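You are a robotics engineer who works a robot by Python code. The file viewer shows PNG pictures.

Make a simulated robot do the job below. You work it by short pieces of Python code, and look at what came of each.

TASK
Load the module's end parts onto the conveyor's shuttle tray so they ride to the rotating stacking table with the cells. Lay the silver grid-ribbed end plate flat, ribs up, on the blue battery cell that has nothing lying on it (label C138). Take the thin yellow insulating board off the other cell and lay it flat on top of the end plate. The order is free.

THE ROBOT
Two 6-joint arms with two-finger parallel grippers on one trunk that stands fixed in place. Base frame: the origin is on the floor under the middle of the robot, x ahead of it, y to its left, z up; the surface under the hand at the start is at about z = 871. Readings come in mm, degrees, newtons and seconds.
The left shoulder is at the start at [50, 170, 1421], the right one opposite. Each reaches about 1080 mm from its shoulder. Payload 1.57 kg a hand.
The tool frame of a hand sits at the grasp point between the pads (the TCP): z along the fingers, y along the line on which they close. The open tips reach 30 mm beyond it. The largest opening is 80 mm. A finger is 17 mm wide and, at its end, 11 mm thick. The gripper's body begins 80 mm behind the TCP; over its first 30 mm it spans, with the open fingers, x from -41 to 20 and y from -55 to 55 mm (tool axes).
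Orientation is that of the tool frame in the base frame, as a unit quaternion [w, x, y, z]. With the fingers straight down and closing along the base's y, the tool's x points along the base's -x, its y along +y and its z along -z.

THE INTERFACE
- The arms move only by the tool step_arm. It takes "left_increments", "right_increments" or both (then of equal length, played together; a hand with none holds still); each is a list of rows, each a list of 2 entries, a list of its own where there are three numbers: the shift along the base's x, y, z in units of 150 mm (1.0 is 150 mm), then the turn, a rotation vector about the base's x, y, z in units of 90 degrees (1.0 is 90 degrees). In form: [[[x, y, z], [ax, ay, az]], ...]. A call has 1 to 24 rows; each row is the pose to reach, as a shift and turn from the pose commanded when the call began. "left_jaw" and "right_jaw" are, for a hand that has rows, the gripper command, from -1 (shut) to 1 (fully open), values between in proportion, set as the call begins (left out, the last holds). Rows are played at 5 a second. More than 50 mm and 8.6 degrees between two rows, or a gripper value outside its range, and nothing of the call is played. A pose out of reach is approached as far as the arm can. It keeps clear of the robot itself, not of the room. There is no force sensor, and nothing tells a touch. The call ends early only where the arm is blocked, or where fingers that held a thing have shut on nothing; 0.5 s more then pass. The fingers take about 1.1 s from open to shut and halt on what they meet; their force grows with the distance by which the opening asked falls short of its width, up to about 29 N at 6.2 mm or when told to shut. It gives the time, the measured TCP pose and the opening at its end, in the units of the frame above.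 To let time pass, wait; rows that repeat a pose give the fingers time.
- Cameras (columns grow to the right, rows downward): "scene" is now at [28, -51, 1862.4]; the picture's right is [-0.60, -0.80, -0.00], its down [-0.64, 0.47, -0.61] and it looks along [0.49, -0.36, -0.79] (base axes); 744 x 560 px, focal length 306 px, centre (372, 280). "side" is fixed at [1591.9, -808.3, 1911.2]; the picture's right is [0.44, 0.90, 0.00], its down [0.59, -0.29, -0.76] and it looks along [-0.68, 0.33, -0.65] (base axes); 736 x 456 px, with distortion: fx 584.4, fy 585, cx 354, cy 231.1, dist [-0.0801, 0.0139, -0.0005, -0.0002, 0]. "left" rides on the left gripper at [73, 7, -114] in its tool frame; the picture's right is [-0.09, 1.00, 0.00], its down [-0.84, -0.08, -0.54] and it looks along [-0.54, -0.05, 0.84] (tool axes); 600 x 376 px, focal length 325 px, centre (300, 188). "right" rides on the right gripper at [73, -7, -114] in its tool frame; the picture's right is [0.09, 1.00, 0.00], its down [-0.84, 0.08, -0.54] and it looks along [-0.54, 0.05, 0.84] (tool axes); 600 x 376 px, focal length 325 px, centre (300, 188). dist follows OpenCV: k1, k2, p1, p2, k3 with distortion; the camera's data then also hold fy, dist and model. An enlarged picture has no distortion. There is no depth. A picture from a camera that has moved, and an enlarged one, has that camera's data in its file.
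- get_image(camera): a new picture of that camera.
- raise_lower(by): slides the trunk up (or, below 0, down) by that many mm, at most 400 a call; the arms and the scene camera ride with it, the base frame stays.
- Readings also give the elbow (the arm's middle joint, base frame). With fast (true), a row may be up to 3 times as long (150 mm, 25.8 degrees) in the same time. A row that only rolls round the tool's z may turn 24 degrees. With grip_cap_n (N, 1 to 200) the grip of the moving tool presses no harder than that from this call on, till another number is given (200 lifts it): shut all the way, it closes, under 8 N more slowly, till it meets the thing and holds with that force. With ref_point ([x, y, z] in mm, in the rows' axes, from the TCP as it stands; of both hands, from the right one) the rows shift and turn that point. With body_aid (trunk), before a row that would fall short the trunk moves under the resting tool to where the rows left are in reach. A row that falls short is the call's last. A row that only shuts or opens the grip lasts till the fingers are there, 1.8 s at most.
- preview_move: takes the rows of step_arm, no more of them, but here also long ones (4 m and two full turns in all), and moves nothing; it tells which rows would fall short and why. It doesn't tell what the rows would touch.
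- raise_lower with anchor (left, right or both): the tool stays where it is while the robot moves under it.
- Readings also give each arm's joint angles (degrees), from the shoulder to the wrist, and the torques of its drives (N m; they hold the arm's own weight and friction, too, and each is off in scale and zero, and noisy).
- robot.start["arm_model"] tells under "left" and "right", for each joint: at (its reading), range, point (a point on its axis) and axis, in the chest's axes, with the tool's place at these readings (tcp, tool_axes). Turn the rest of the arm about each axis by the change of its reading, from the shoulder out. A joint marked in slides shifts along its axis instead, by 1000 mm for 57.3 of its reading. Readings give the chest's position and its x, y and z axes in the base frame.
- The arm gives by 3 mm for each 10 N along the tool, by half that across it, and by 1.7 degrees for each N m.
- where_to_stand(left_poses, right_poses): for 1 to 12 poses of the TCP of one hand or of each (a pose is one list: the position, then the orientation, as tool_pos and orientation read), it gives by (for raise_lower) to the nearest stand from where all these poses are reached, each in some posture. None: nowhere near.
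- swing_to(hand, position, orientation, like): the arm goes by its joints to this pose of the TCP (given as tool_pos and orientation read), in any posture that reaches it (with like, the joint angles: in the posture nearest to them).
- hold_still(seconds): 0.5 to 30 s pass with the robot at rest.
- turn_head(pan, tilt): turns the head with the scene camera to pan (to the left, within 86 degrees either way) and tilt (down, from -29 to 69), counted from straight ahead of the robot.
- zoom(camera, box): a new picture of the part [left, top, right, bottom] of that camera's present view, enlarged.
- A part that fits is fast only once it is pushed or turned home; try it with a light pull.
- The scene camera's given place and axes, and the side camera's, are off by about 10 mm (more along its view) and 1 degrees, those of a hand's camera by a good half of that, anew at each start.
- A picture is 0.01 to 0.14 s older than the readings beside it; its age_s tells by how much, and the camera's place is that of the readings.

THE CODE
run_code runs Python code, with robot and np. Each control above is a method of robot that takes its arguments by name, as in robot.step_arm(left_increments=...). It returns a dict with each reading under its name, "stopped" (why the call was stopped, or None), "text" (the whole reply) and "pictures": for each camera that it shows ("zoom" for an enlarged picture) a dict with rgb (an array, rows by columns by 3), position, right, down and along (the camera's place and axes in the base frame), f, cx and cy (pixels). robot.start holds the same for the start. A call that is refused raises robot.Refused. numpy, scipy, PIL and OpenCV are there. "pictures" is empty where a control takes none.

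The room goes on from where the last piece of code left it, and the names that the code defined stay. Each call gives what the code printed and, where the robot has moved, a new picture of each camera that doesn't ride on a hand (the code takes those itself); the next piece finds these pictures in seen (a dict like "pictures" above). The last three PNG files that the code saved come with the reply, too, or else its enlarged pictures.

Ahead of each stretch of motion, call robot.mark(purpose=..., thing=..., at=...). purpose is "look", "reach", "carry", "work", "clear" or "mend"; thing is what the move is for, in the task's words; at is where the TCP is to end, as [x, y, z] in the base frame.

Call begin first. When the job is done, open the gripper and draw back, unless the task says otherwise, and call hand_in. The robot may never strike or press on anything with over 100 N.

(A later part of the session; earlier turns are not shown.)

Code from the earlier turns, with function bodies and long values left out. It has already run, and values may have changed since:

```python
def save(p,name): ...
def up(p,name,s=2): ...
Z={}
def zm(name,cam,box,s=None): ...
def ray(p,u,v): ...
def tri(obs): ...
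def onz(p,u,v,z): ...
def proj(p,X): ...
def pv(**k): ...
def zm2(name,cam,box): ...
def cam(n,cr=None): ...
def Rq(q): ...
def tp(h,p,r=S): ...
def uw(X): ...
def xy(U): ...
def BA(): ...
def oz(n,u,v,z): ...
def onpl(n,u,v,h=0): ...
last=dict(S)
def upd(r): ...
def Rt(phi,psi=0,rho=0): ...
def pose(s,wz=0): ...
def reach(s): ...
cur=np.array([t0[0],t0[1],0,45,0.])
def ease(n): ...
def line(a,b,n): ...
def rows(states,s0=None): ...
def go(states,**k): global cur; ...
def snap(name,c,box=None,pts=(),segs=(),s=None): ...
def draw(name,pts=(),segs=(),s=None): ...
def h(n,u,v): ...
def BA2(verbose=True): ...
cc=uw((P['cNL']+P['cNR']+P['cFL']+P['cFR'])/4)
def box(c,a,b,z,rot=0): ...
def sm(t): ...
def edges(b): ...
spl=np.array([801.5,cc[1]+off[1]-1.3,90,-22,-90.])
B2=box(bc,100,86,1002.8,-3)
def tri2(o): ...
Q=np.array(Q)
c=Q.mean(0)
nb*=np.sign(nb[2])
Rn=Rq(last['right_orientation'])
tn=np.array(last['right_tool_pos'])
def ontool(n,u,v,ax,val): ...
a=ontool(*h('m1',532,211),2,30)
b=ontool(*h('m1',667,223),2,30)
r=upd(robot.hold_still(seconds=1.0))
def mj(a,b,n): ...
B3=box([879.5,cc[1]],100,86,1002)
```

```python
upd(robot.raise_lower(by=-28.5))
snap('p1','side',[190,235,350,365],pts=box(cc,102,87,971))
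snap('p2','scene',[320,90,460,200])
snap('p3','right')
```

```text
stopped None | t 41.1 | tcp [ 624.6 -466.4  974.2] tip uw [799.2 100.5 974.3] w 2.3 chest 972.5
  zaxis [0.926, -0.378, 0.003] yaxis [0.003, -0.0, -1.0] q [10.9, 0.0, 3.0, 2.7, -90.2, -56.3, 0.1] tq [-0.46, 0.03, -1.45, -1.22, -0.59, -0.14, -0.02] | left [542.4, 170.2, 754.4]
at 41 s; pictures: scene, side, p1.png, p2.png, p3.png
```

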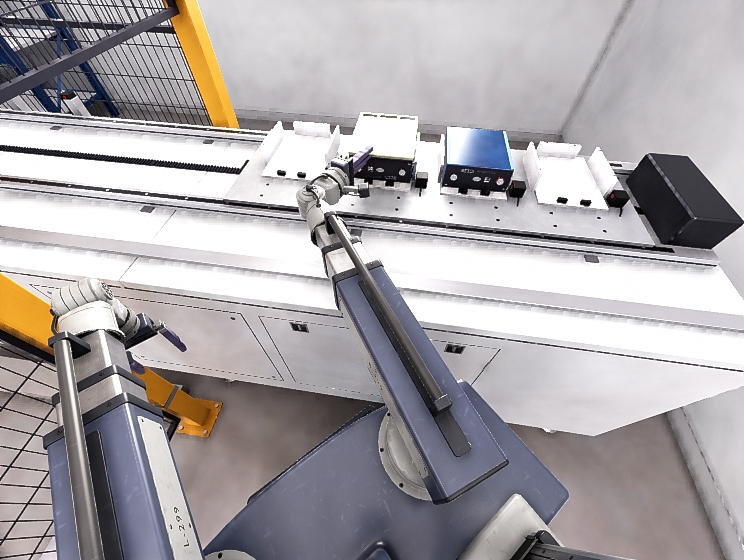

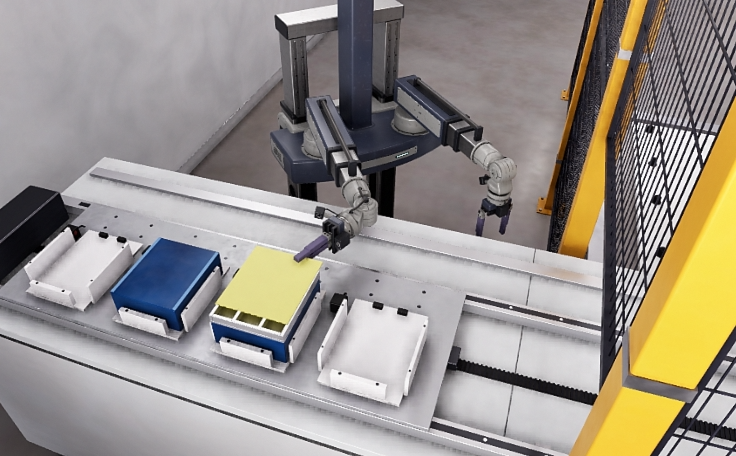

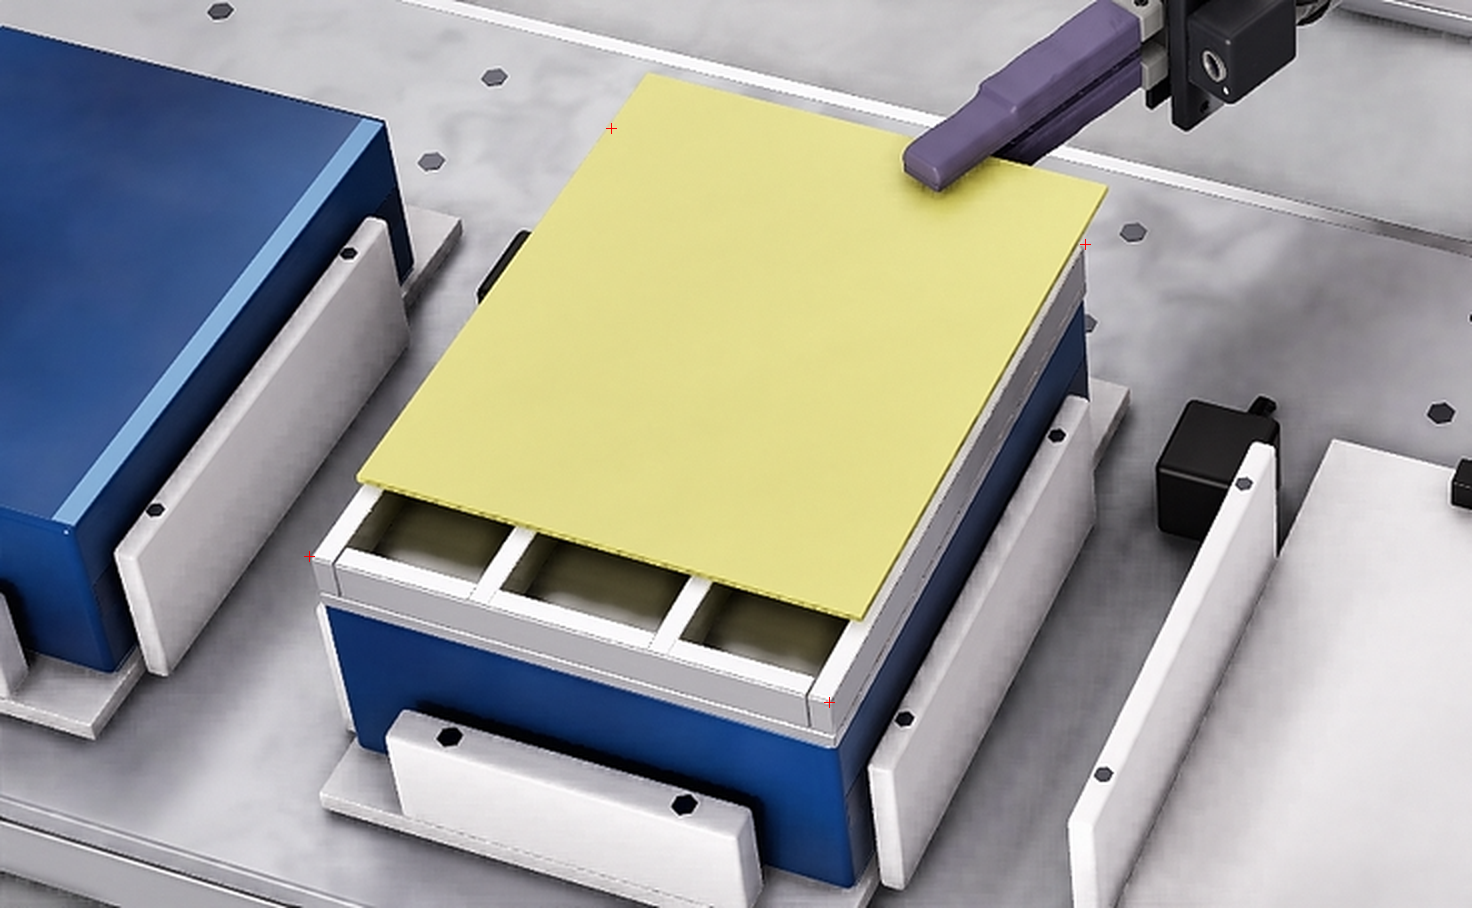

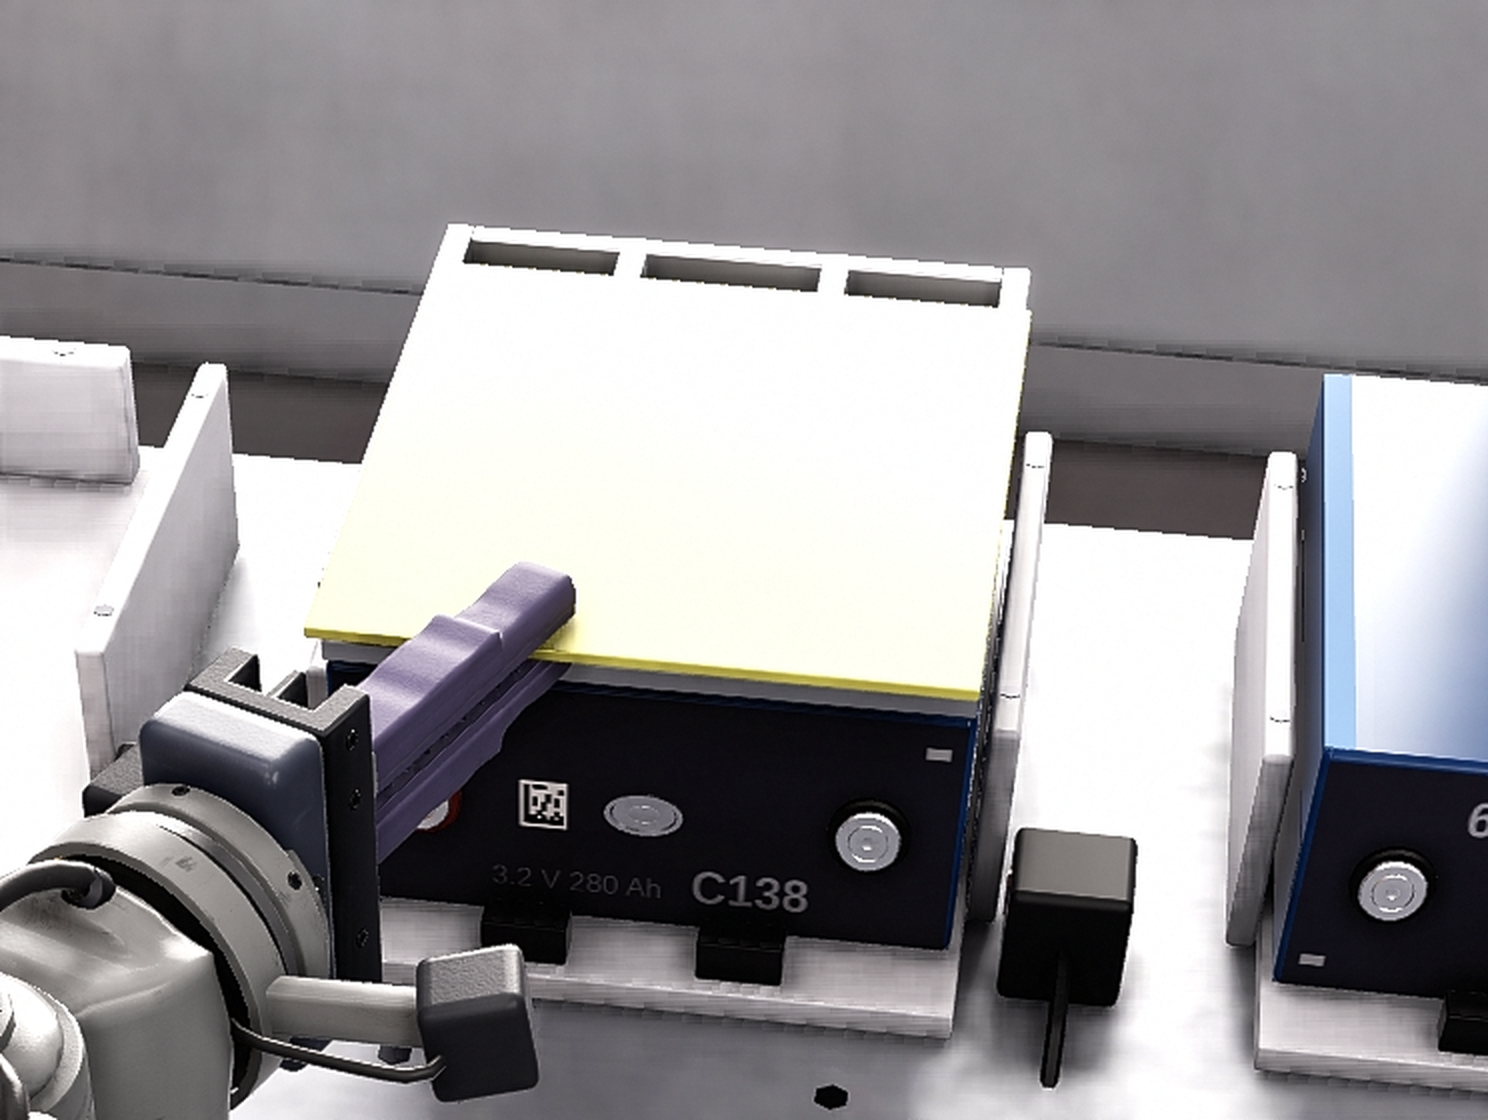

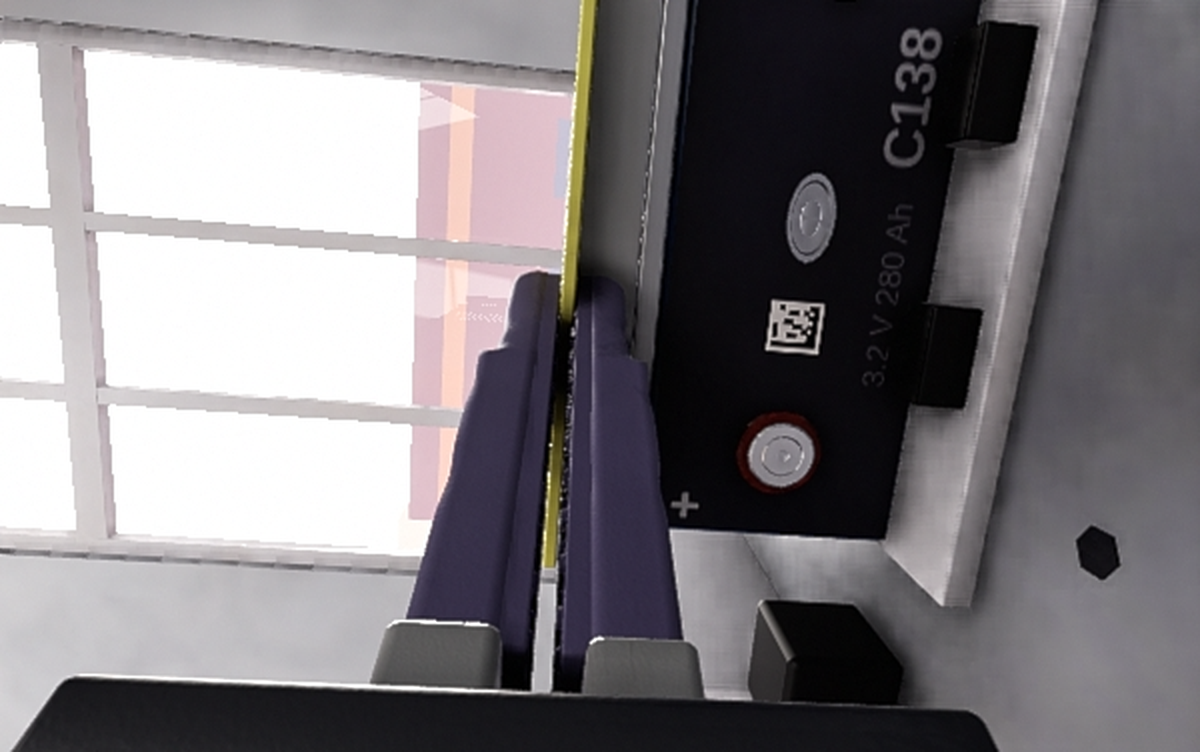

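```python
Q=np.array([oz(*h('p1',*q),974) for q in ((1109,186),(861,615),(358,477),(647,72))]);print(Q,Q.mean(0))
bw=Q.mean(0)[1]
sb=np.array([769,bw-0.7,86.4,-6,-90.])
robot.mark(purpose='clear',thing='thin yellow insulating board',at=pose(sb,973.3)[0].tolist())
go([cur],right_jaw=-0.4)
if last['right_width']>20:
    n=9;st=[]
    for i in range(1,n+1):
        t=i/n;s=cur+(sb-cur)*sm(t);s[0]=cur[0]+(sb[0]-cur[0])*sm(t/.75);s[2]=cur[2]+(sb[2]-cur[2])*sm((t-.4)/.6);st.append(s)
    go(st)
snap('q1','side',[190,235,350,365],pts=[xy(q) for q in Q])
snap('q2','scene',[320,90,460,200])
snap('q3','right')
```

```text
[[781.  161.4 974. ]
 [979.6 159.2 974. ]
 [979.6 -11.5 974. ]
 [779.8 -10.9 974. ]] [880.   74.5 974. ]
rows 1 max step [0 0] reach 499 499
stopped None | t 42.6 | tcp [ 625.5 -467.3  973.2] tip uw [800.5 100.5 973.3] w 24.6 chest 971.9
  zaxis [0.926, -0.377, 0.003] yaxis [0.002, -0.002, -1.0] q [10.9, 0.0, 3.0, 2.7, -90.1, -56.3, 0.0] tq [0.18, 0.04, 0.14, 0.26, -0.78, -0.01, -0.05] | left [542.4, 170.8, 753.5]
rows 9 max step [9.7 2.8] reach 409 495
stopped None | t 44.9 | tcp [ 578.1 -467.4  959.1] tip uw [769.1  75.2 957.2] w 24.6 chest 971.9
  zaxis [0.993, -0.103, -0.062] yaxis [-0.063, 0.0, -0.998] q [18.0, 0.0, 0.4, 0.1, -83.6, -33.2, -5.6] tq [0.01, 0.06, -0.32, -0.18, -0.53, 0.08, -0.03] | left [542.5, 170.6, 753.6]
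at 45 s; pictures: scene, side, q1.png, q2.png, q3.png
```

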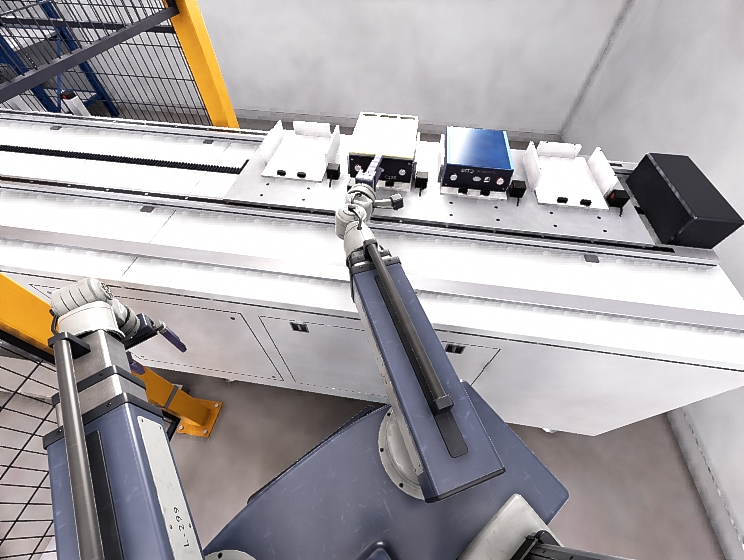

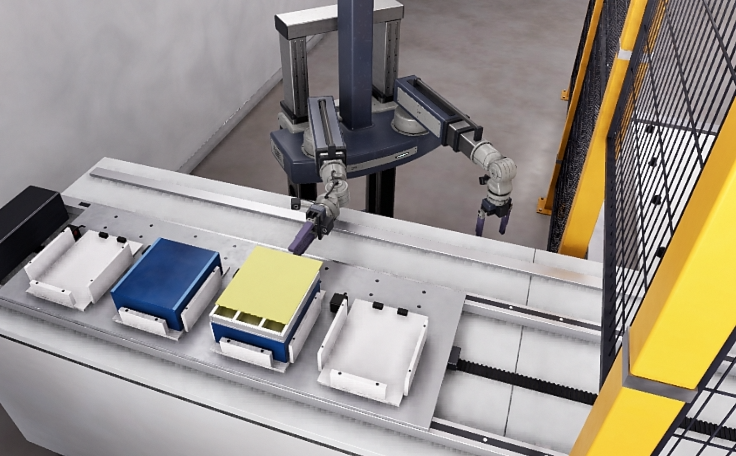

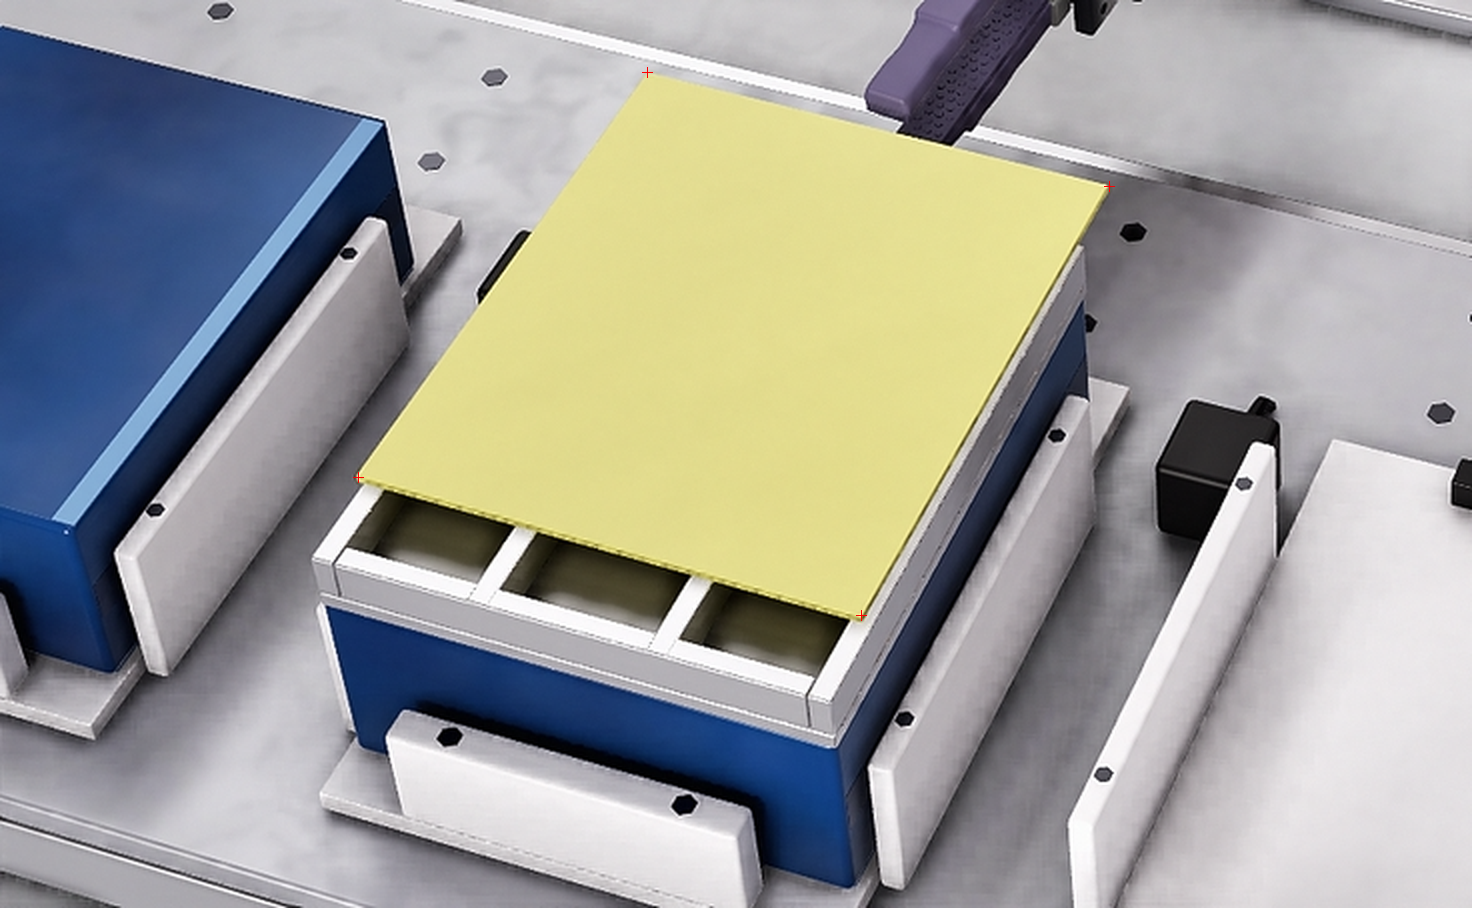

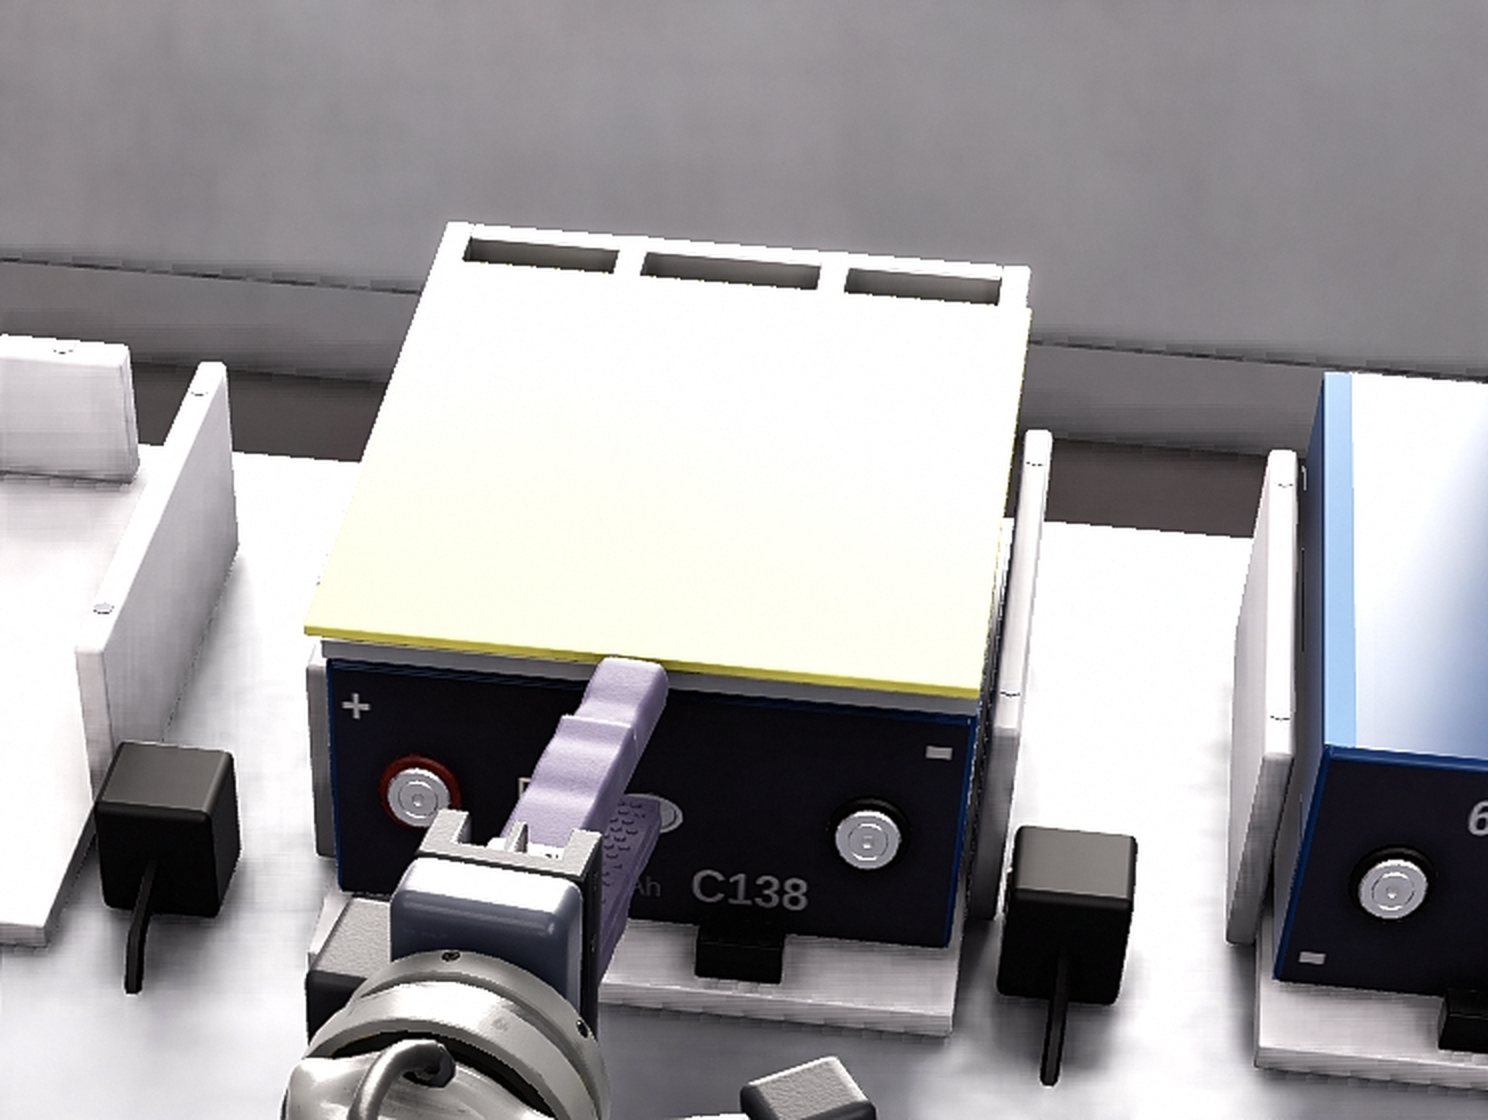

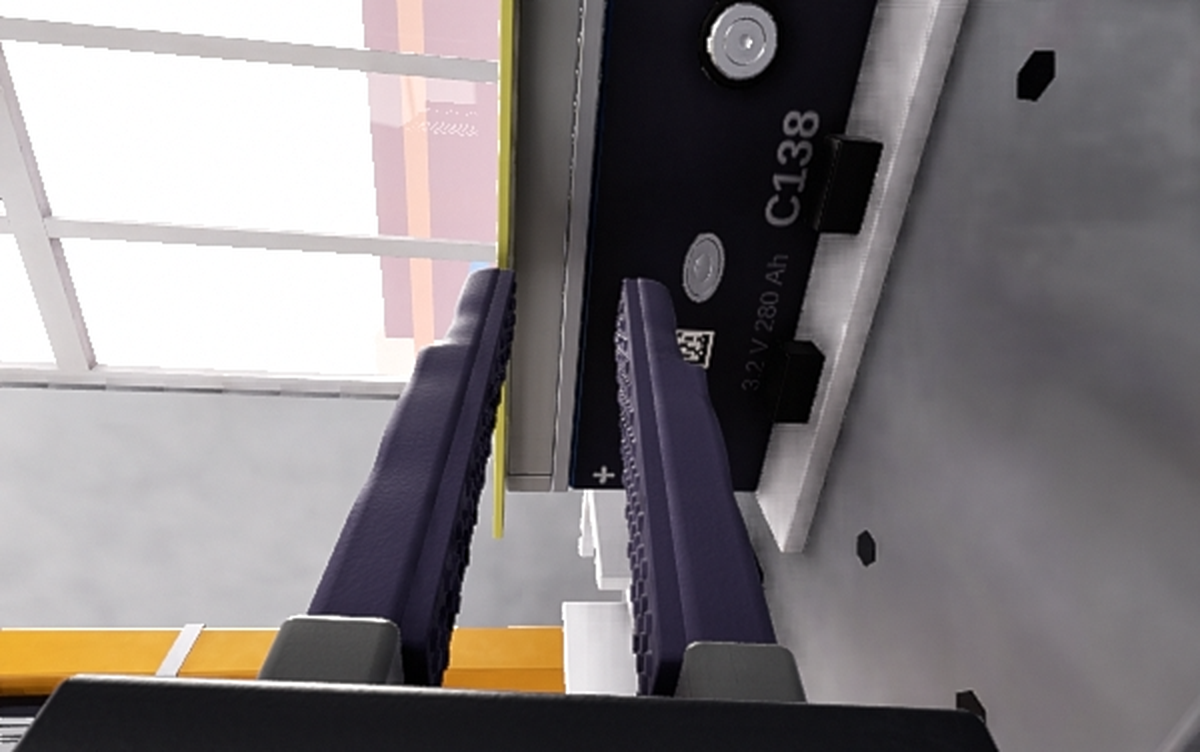

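```python
sq=np.array([806,bw-0.2,86.3,0,-90.])
robot.mark(purpose='work',thing='thin yellow insulating board',at=pose(sq,973.3)[0].tolist())
n=9;st=[]
for i in range(1,n+1):
    t=i/n;s=cur+(sq-cur)*sm(t);s[3]=cur[3]+(sq[3]-cur[3])*sm(t/.45);st.append(s)
go(st)
snap('t1','side',[190,235,350,365],pts=box(cc,102,87,971))
snap('t2','scene',[320,90,460,200])
```

```text
rows 9 max step [6.4 2.1] reach 406 431
stopped None | t 47.1 | tcp [ 602.4 -494.1  959.2] tip uw [805.3  76.6 957.3] w 24.6 chest 971.9
  zaxis [0.998, -0.0, -0.063] yaxis [-0.063, -0.003, -0.998] q [23.1, 0.0, 1.0, 0.8, -80.5, -22.2, -9.1] tq [0.36, 0.02, -0.14, -0.04, -0.35, 0.13, -0.02] | left [542.4, 170.6, 753.6]
at 47 s; pictures: scene, side, t1.png, t2.png
```

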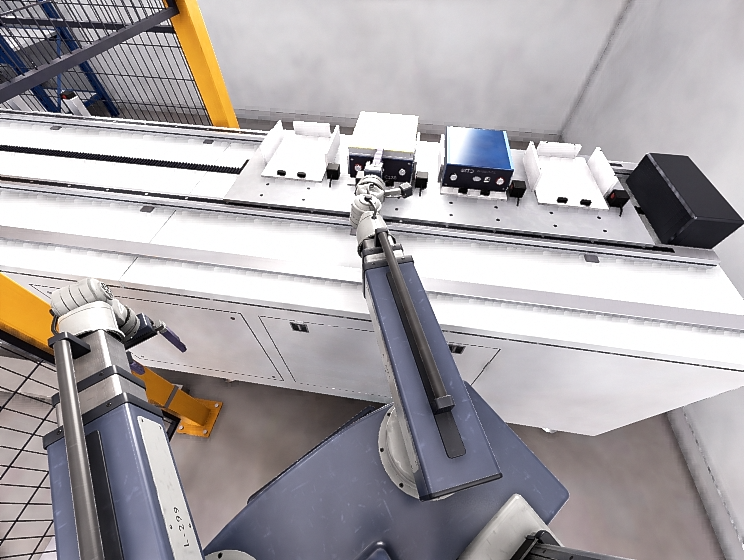

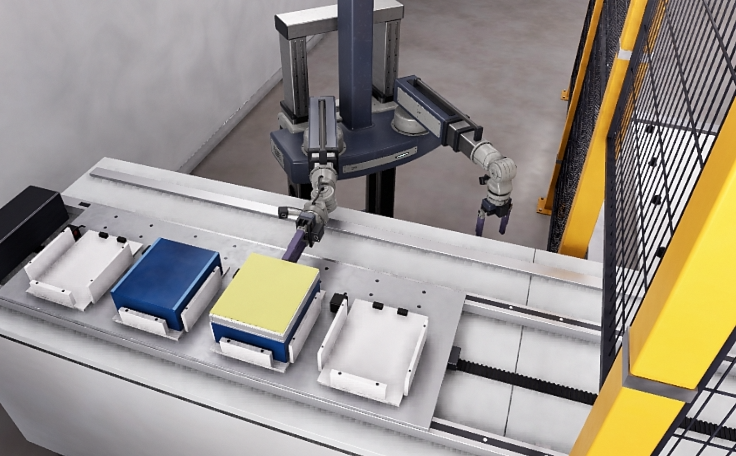

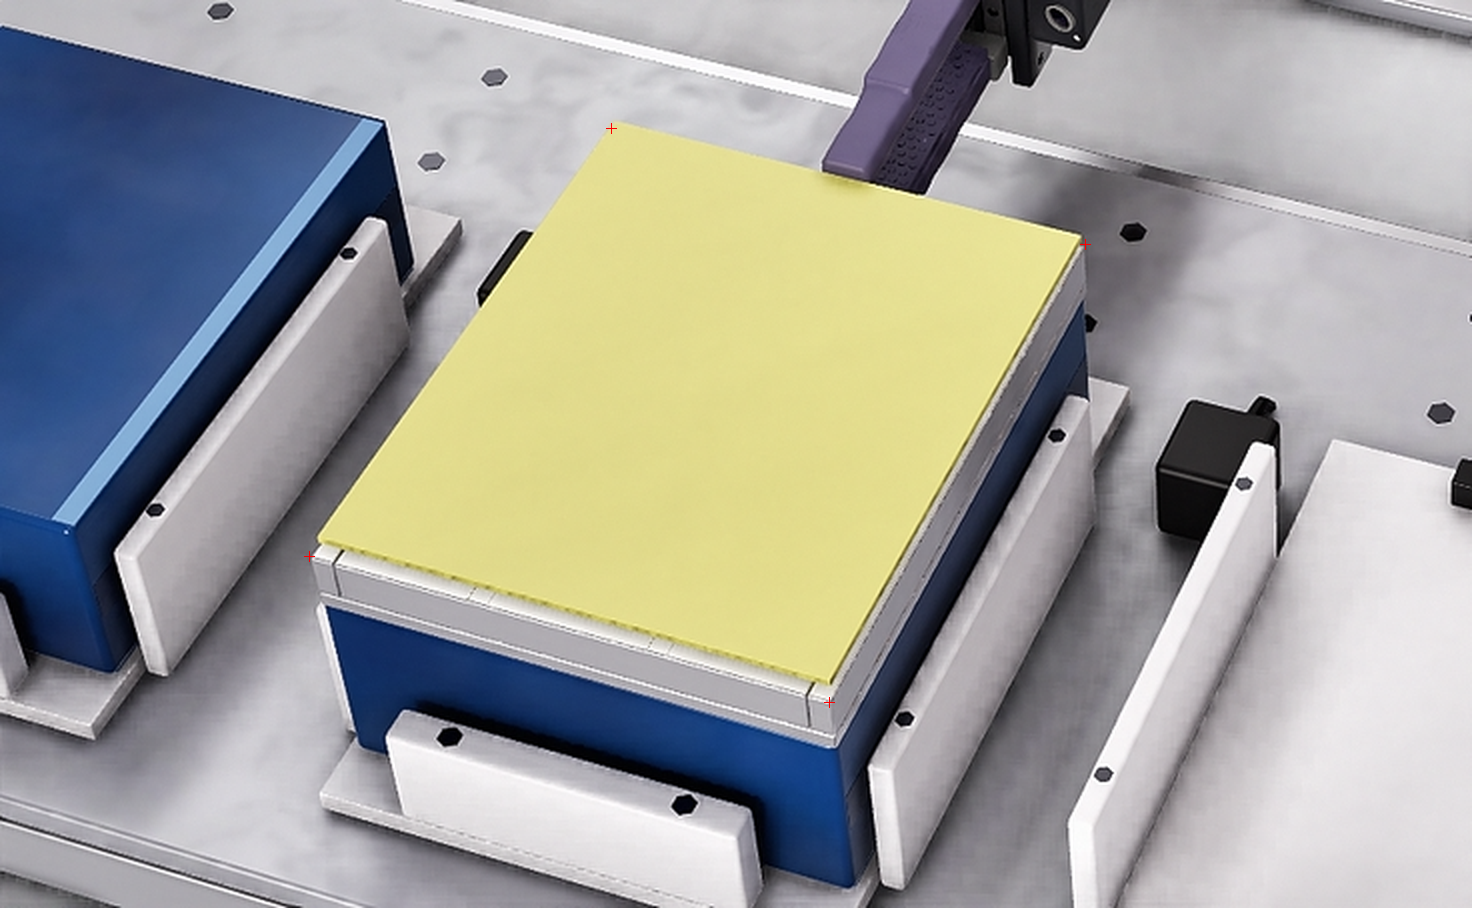

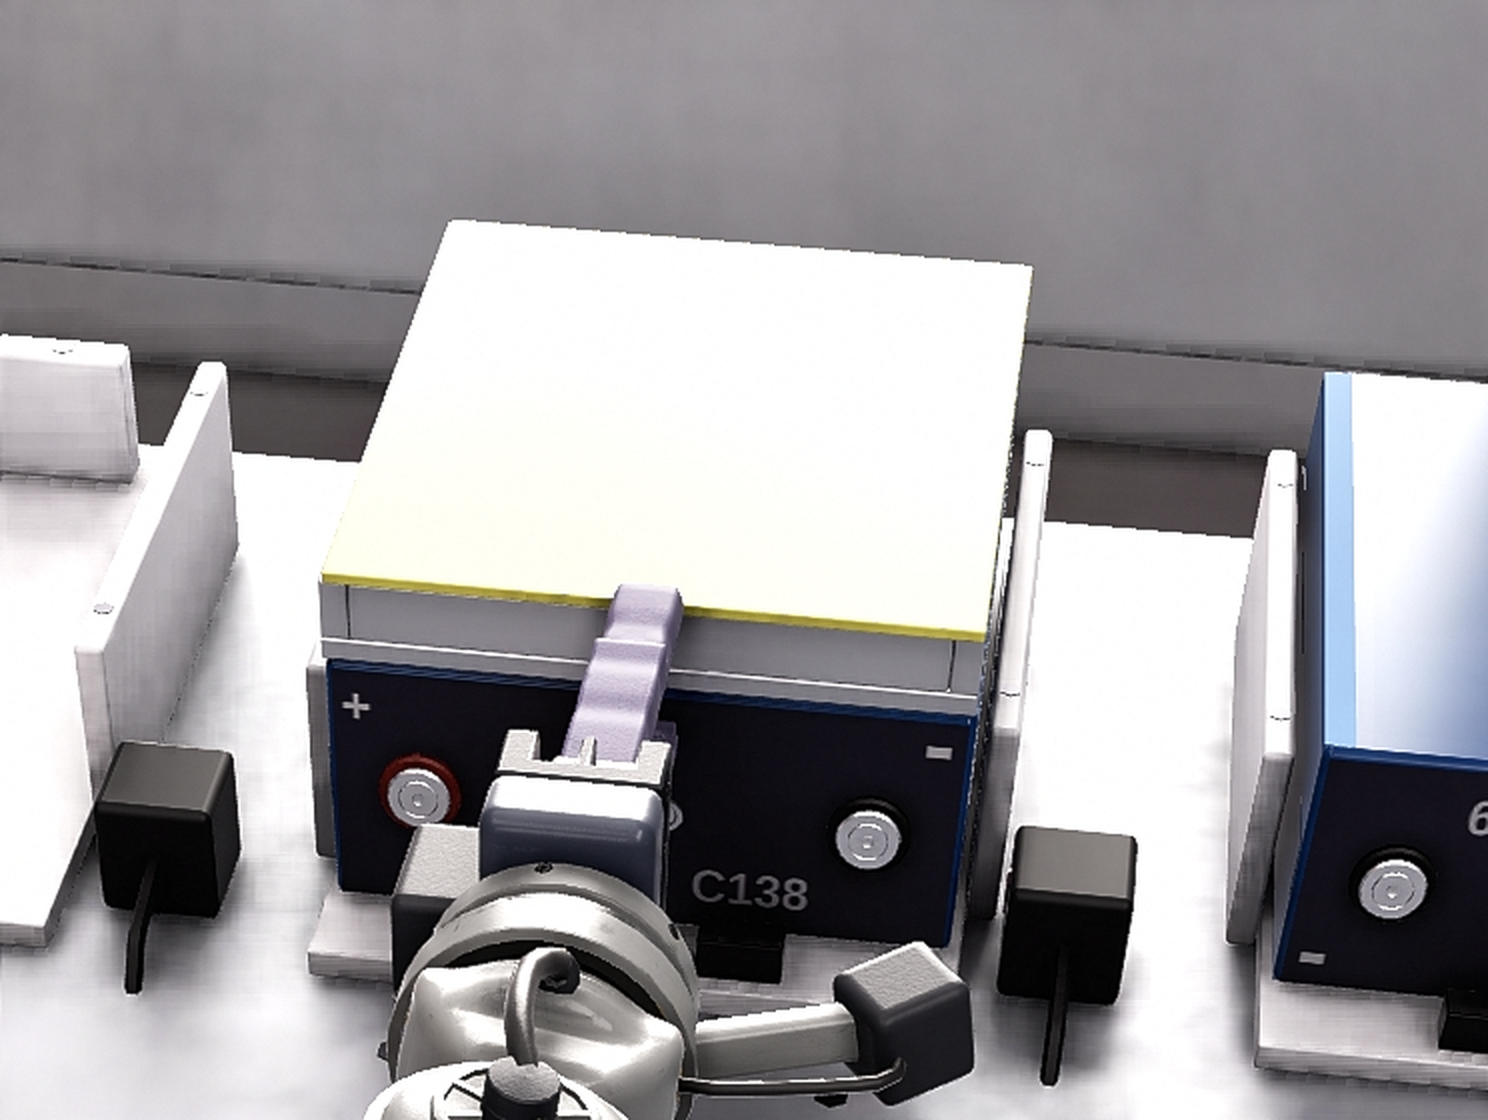

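```python
sr=np.array([745,bw,90,-18,-90.])
robot.mark(purpose='clear',thing='thin yellow insulating board',at=pose(sr,1173)[0].tolist())
st=[cur+(sr-cur)*e for e in (.12,.34,.6,.82,.95,1)]
r=go(st,right_jaw=1)
if r['stopped'] is None: upd(robot.raise_lower(by=200))
snap('u1','side',[90,220,350,385])
snap('u2','side',[190,235,350,365])
snap('u3','scene',[335,150,505,265])
```

```text
rows 6 max step [16.1  4.8] reach 422 428
stopped None | t 48.8 | tcp [ 565.  -445.4  972.4] tip uw [743.   75.2 972.4] w 79.8 chest 971.9
  zaxis [0.95, -0.312, -0.0] yaxis [0.0, -0.0, -1.0] q [10.7, 0.0, 0.8, 0.6, -90.1, -52.5, 0.0] tq [0.11, 0.03, 0.07, 0.18, -0.81, 0.06, -0.01] | left [542.5, 170.7, 753.6]
stopped None | t 51.6 | tcp [ 564.7 -446.8 1173.9] tip uw [ 743.7   74.  1173.9] w 79.8 chest 1172.1
  zaxis [0.95, -0.312, -0.0] yaxis [0.0, -0.0, -1.0] q [10.8, 0.0, 0.8, 0.6, -90.1, -52.3, 0.0] tq [-0.1, 0.03, -0.36, -0.26, -0.91, -0.02, 0.04] | left [543.8, 170.2, 953.5]
at 52 s; pictures: scene, side, u1.png, u2.png, u3.png
```

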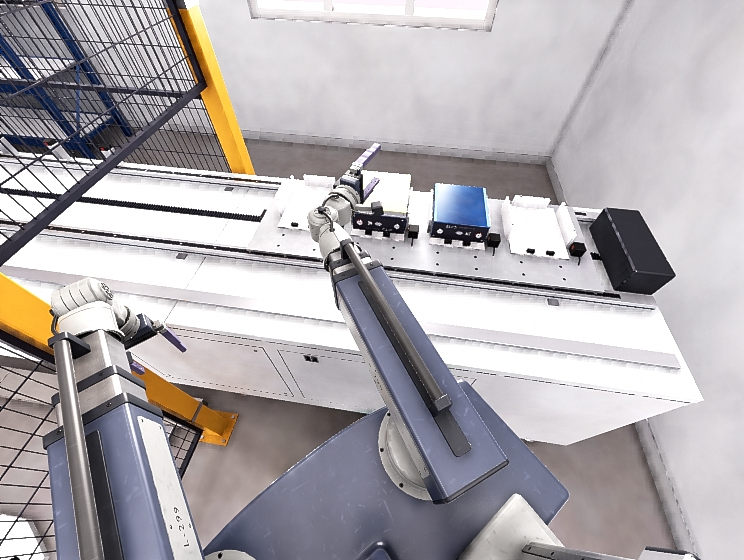

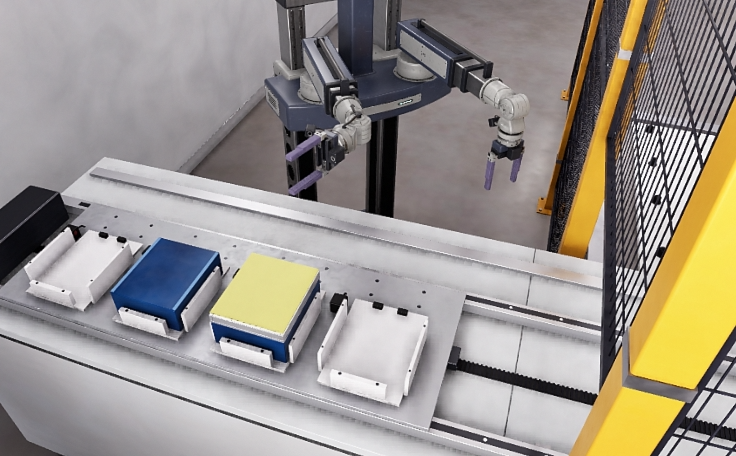

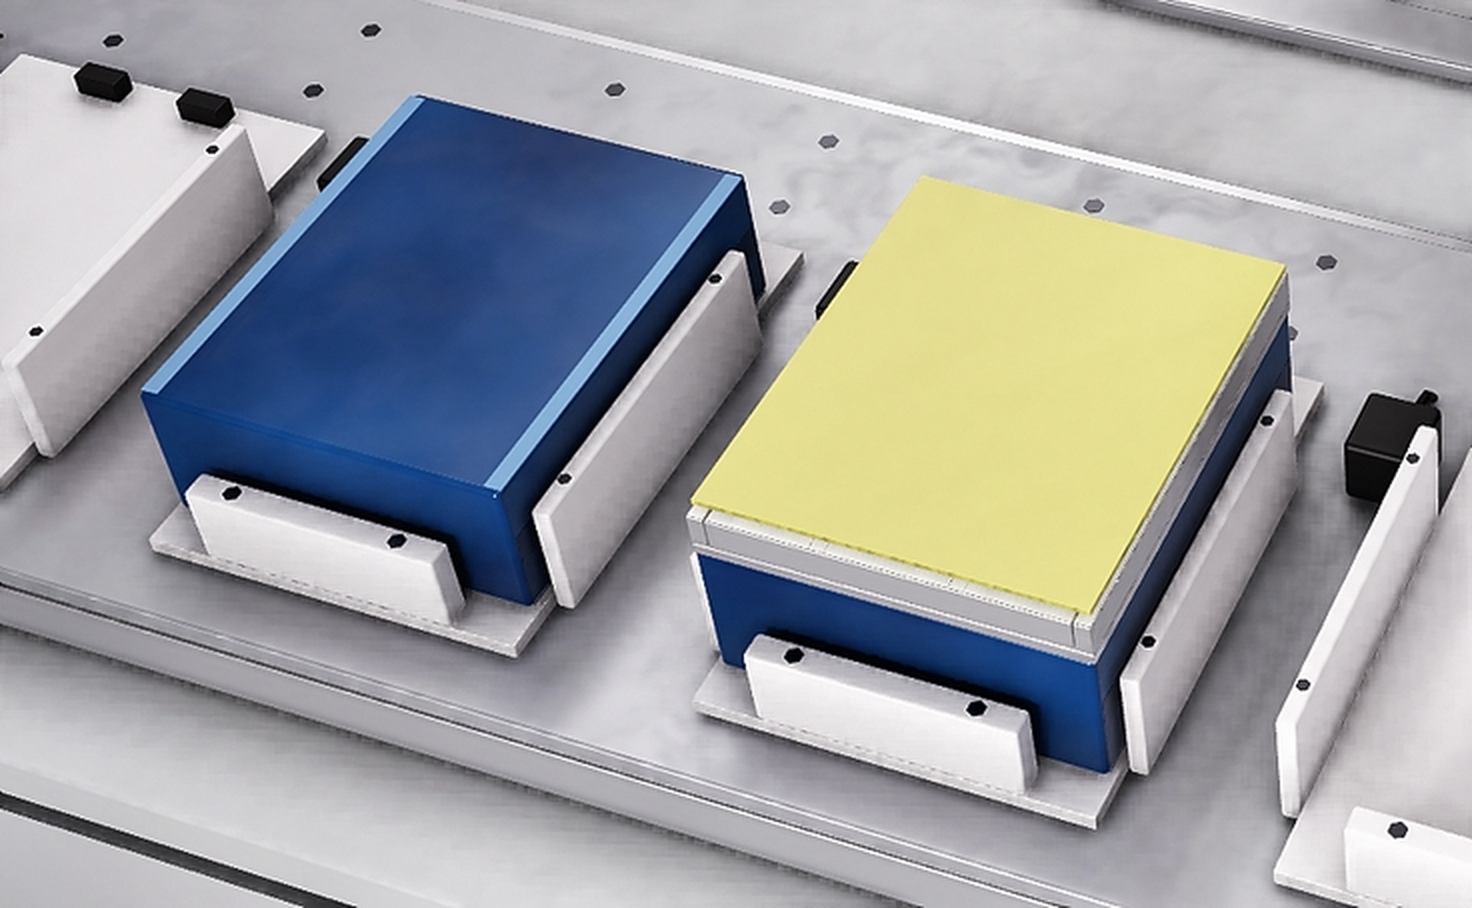

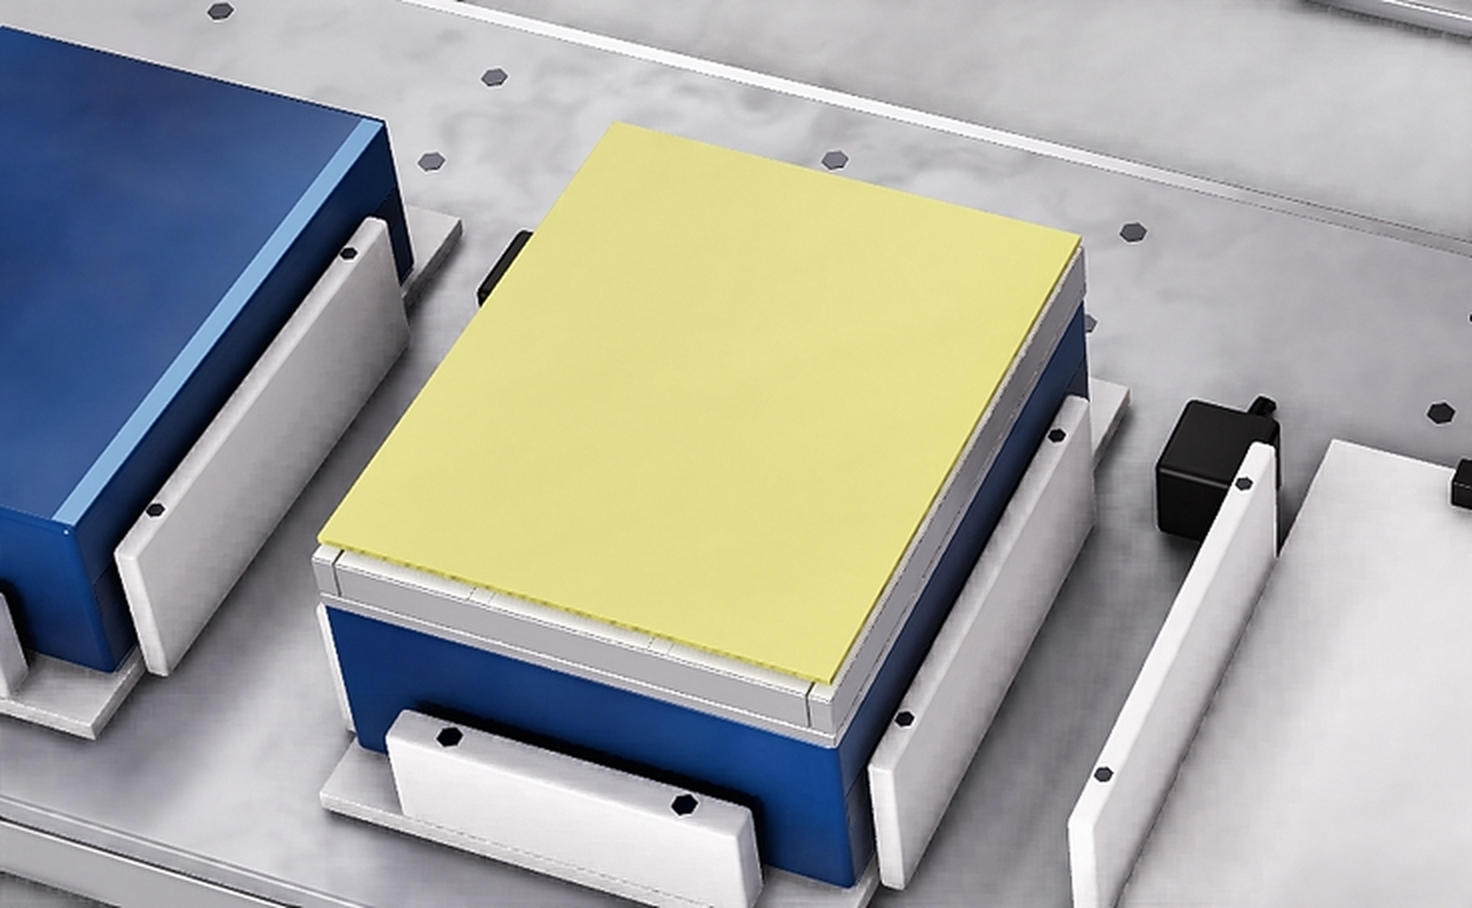

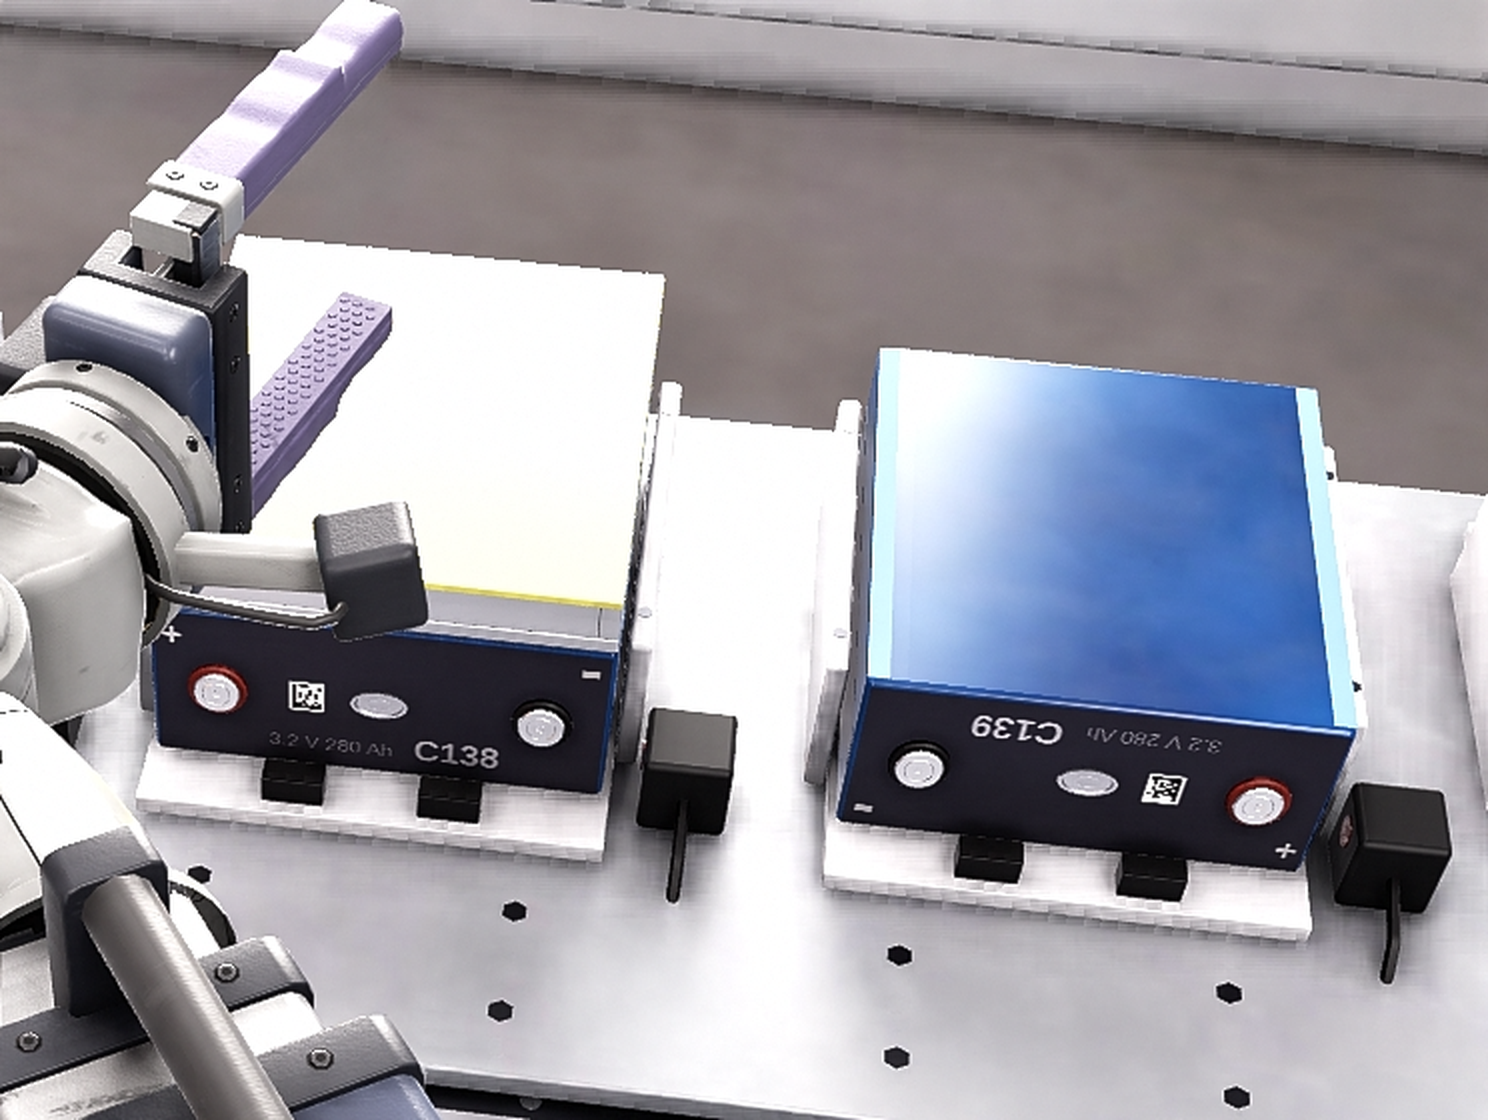

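Request:
hand_in()

```text
Handed in.
```

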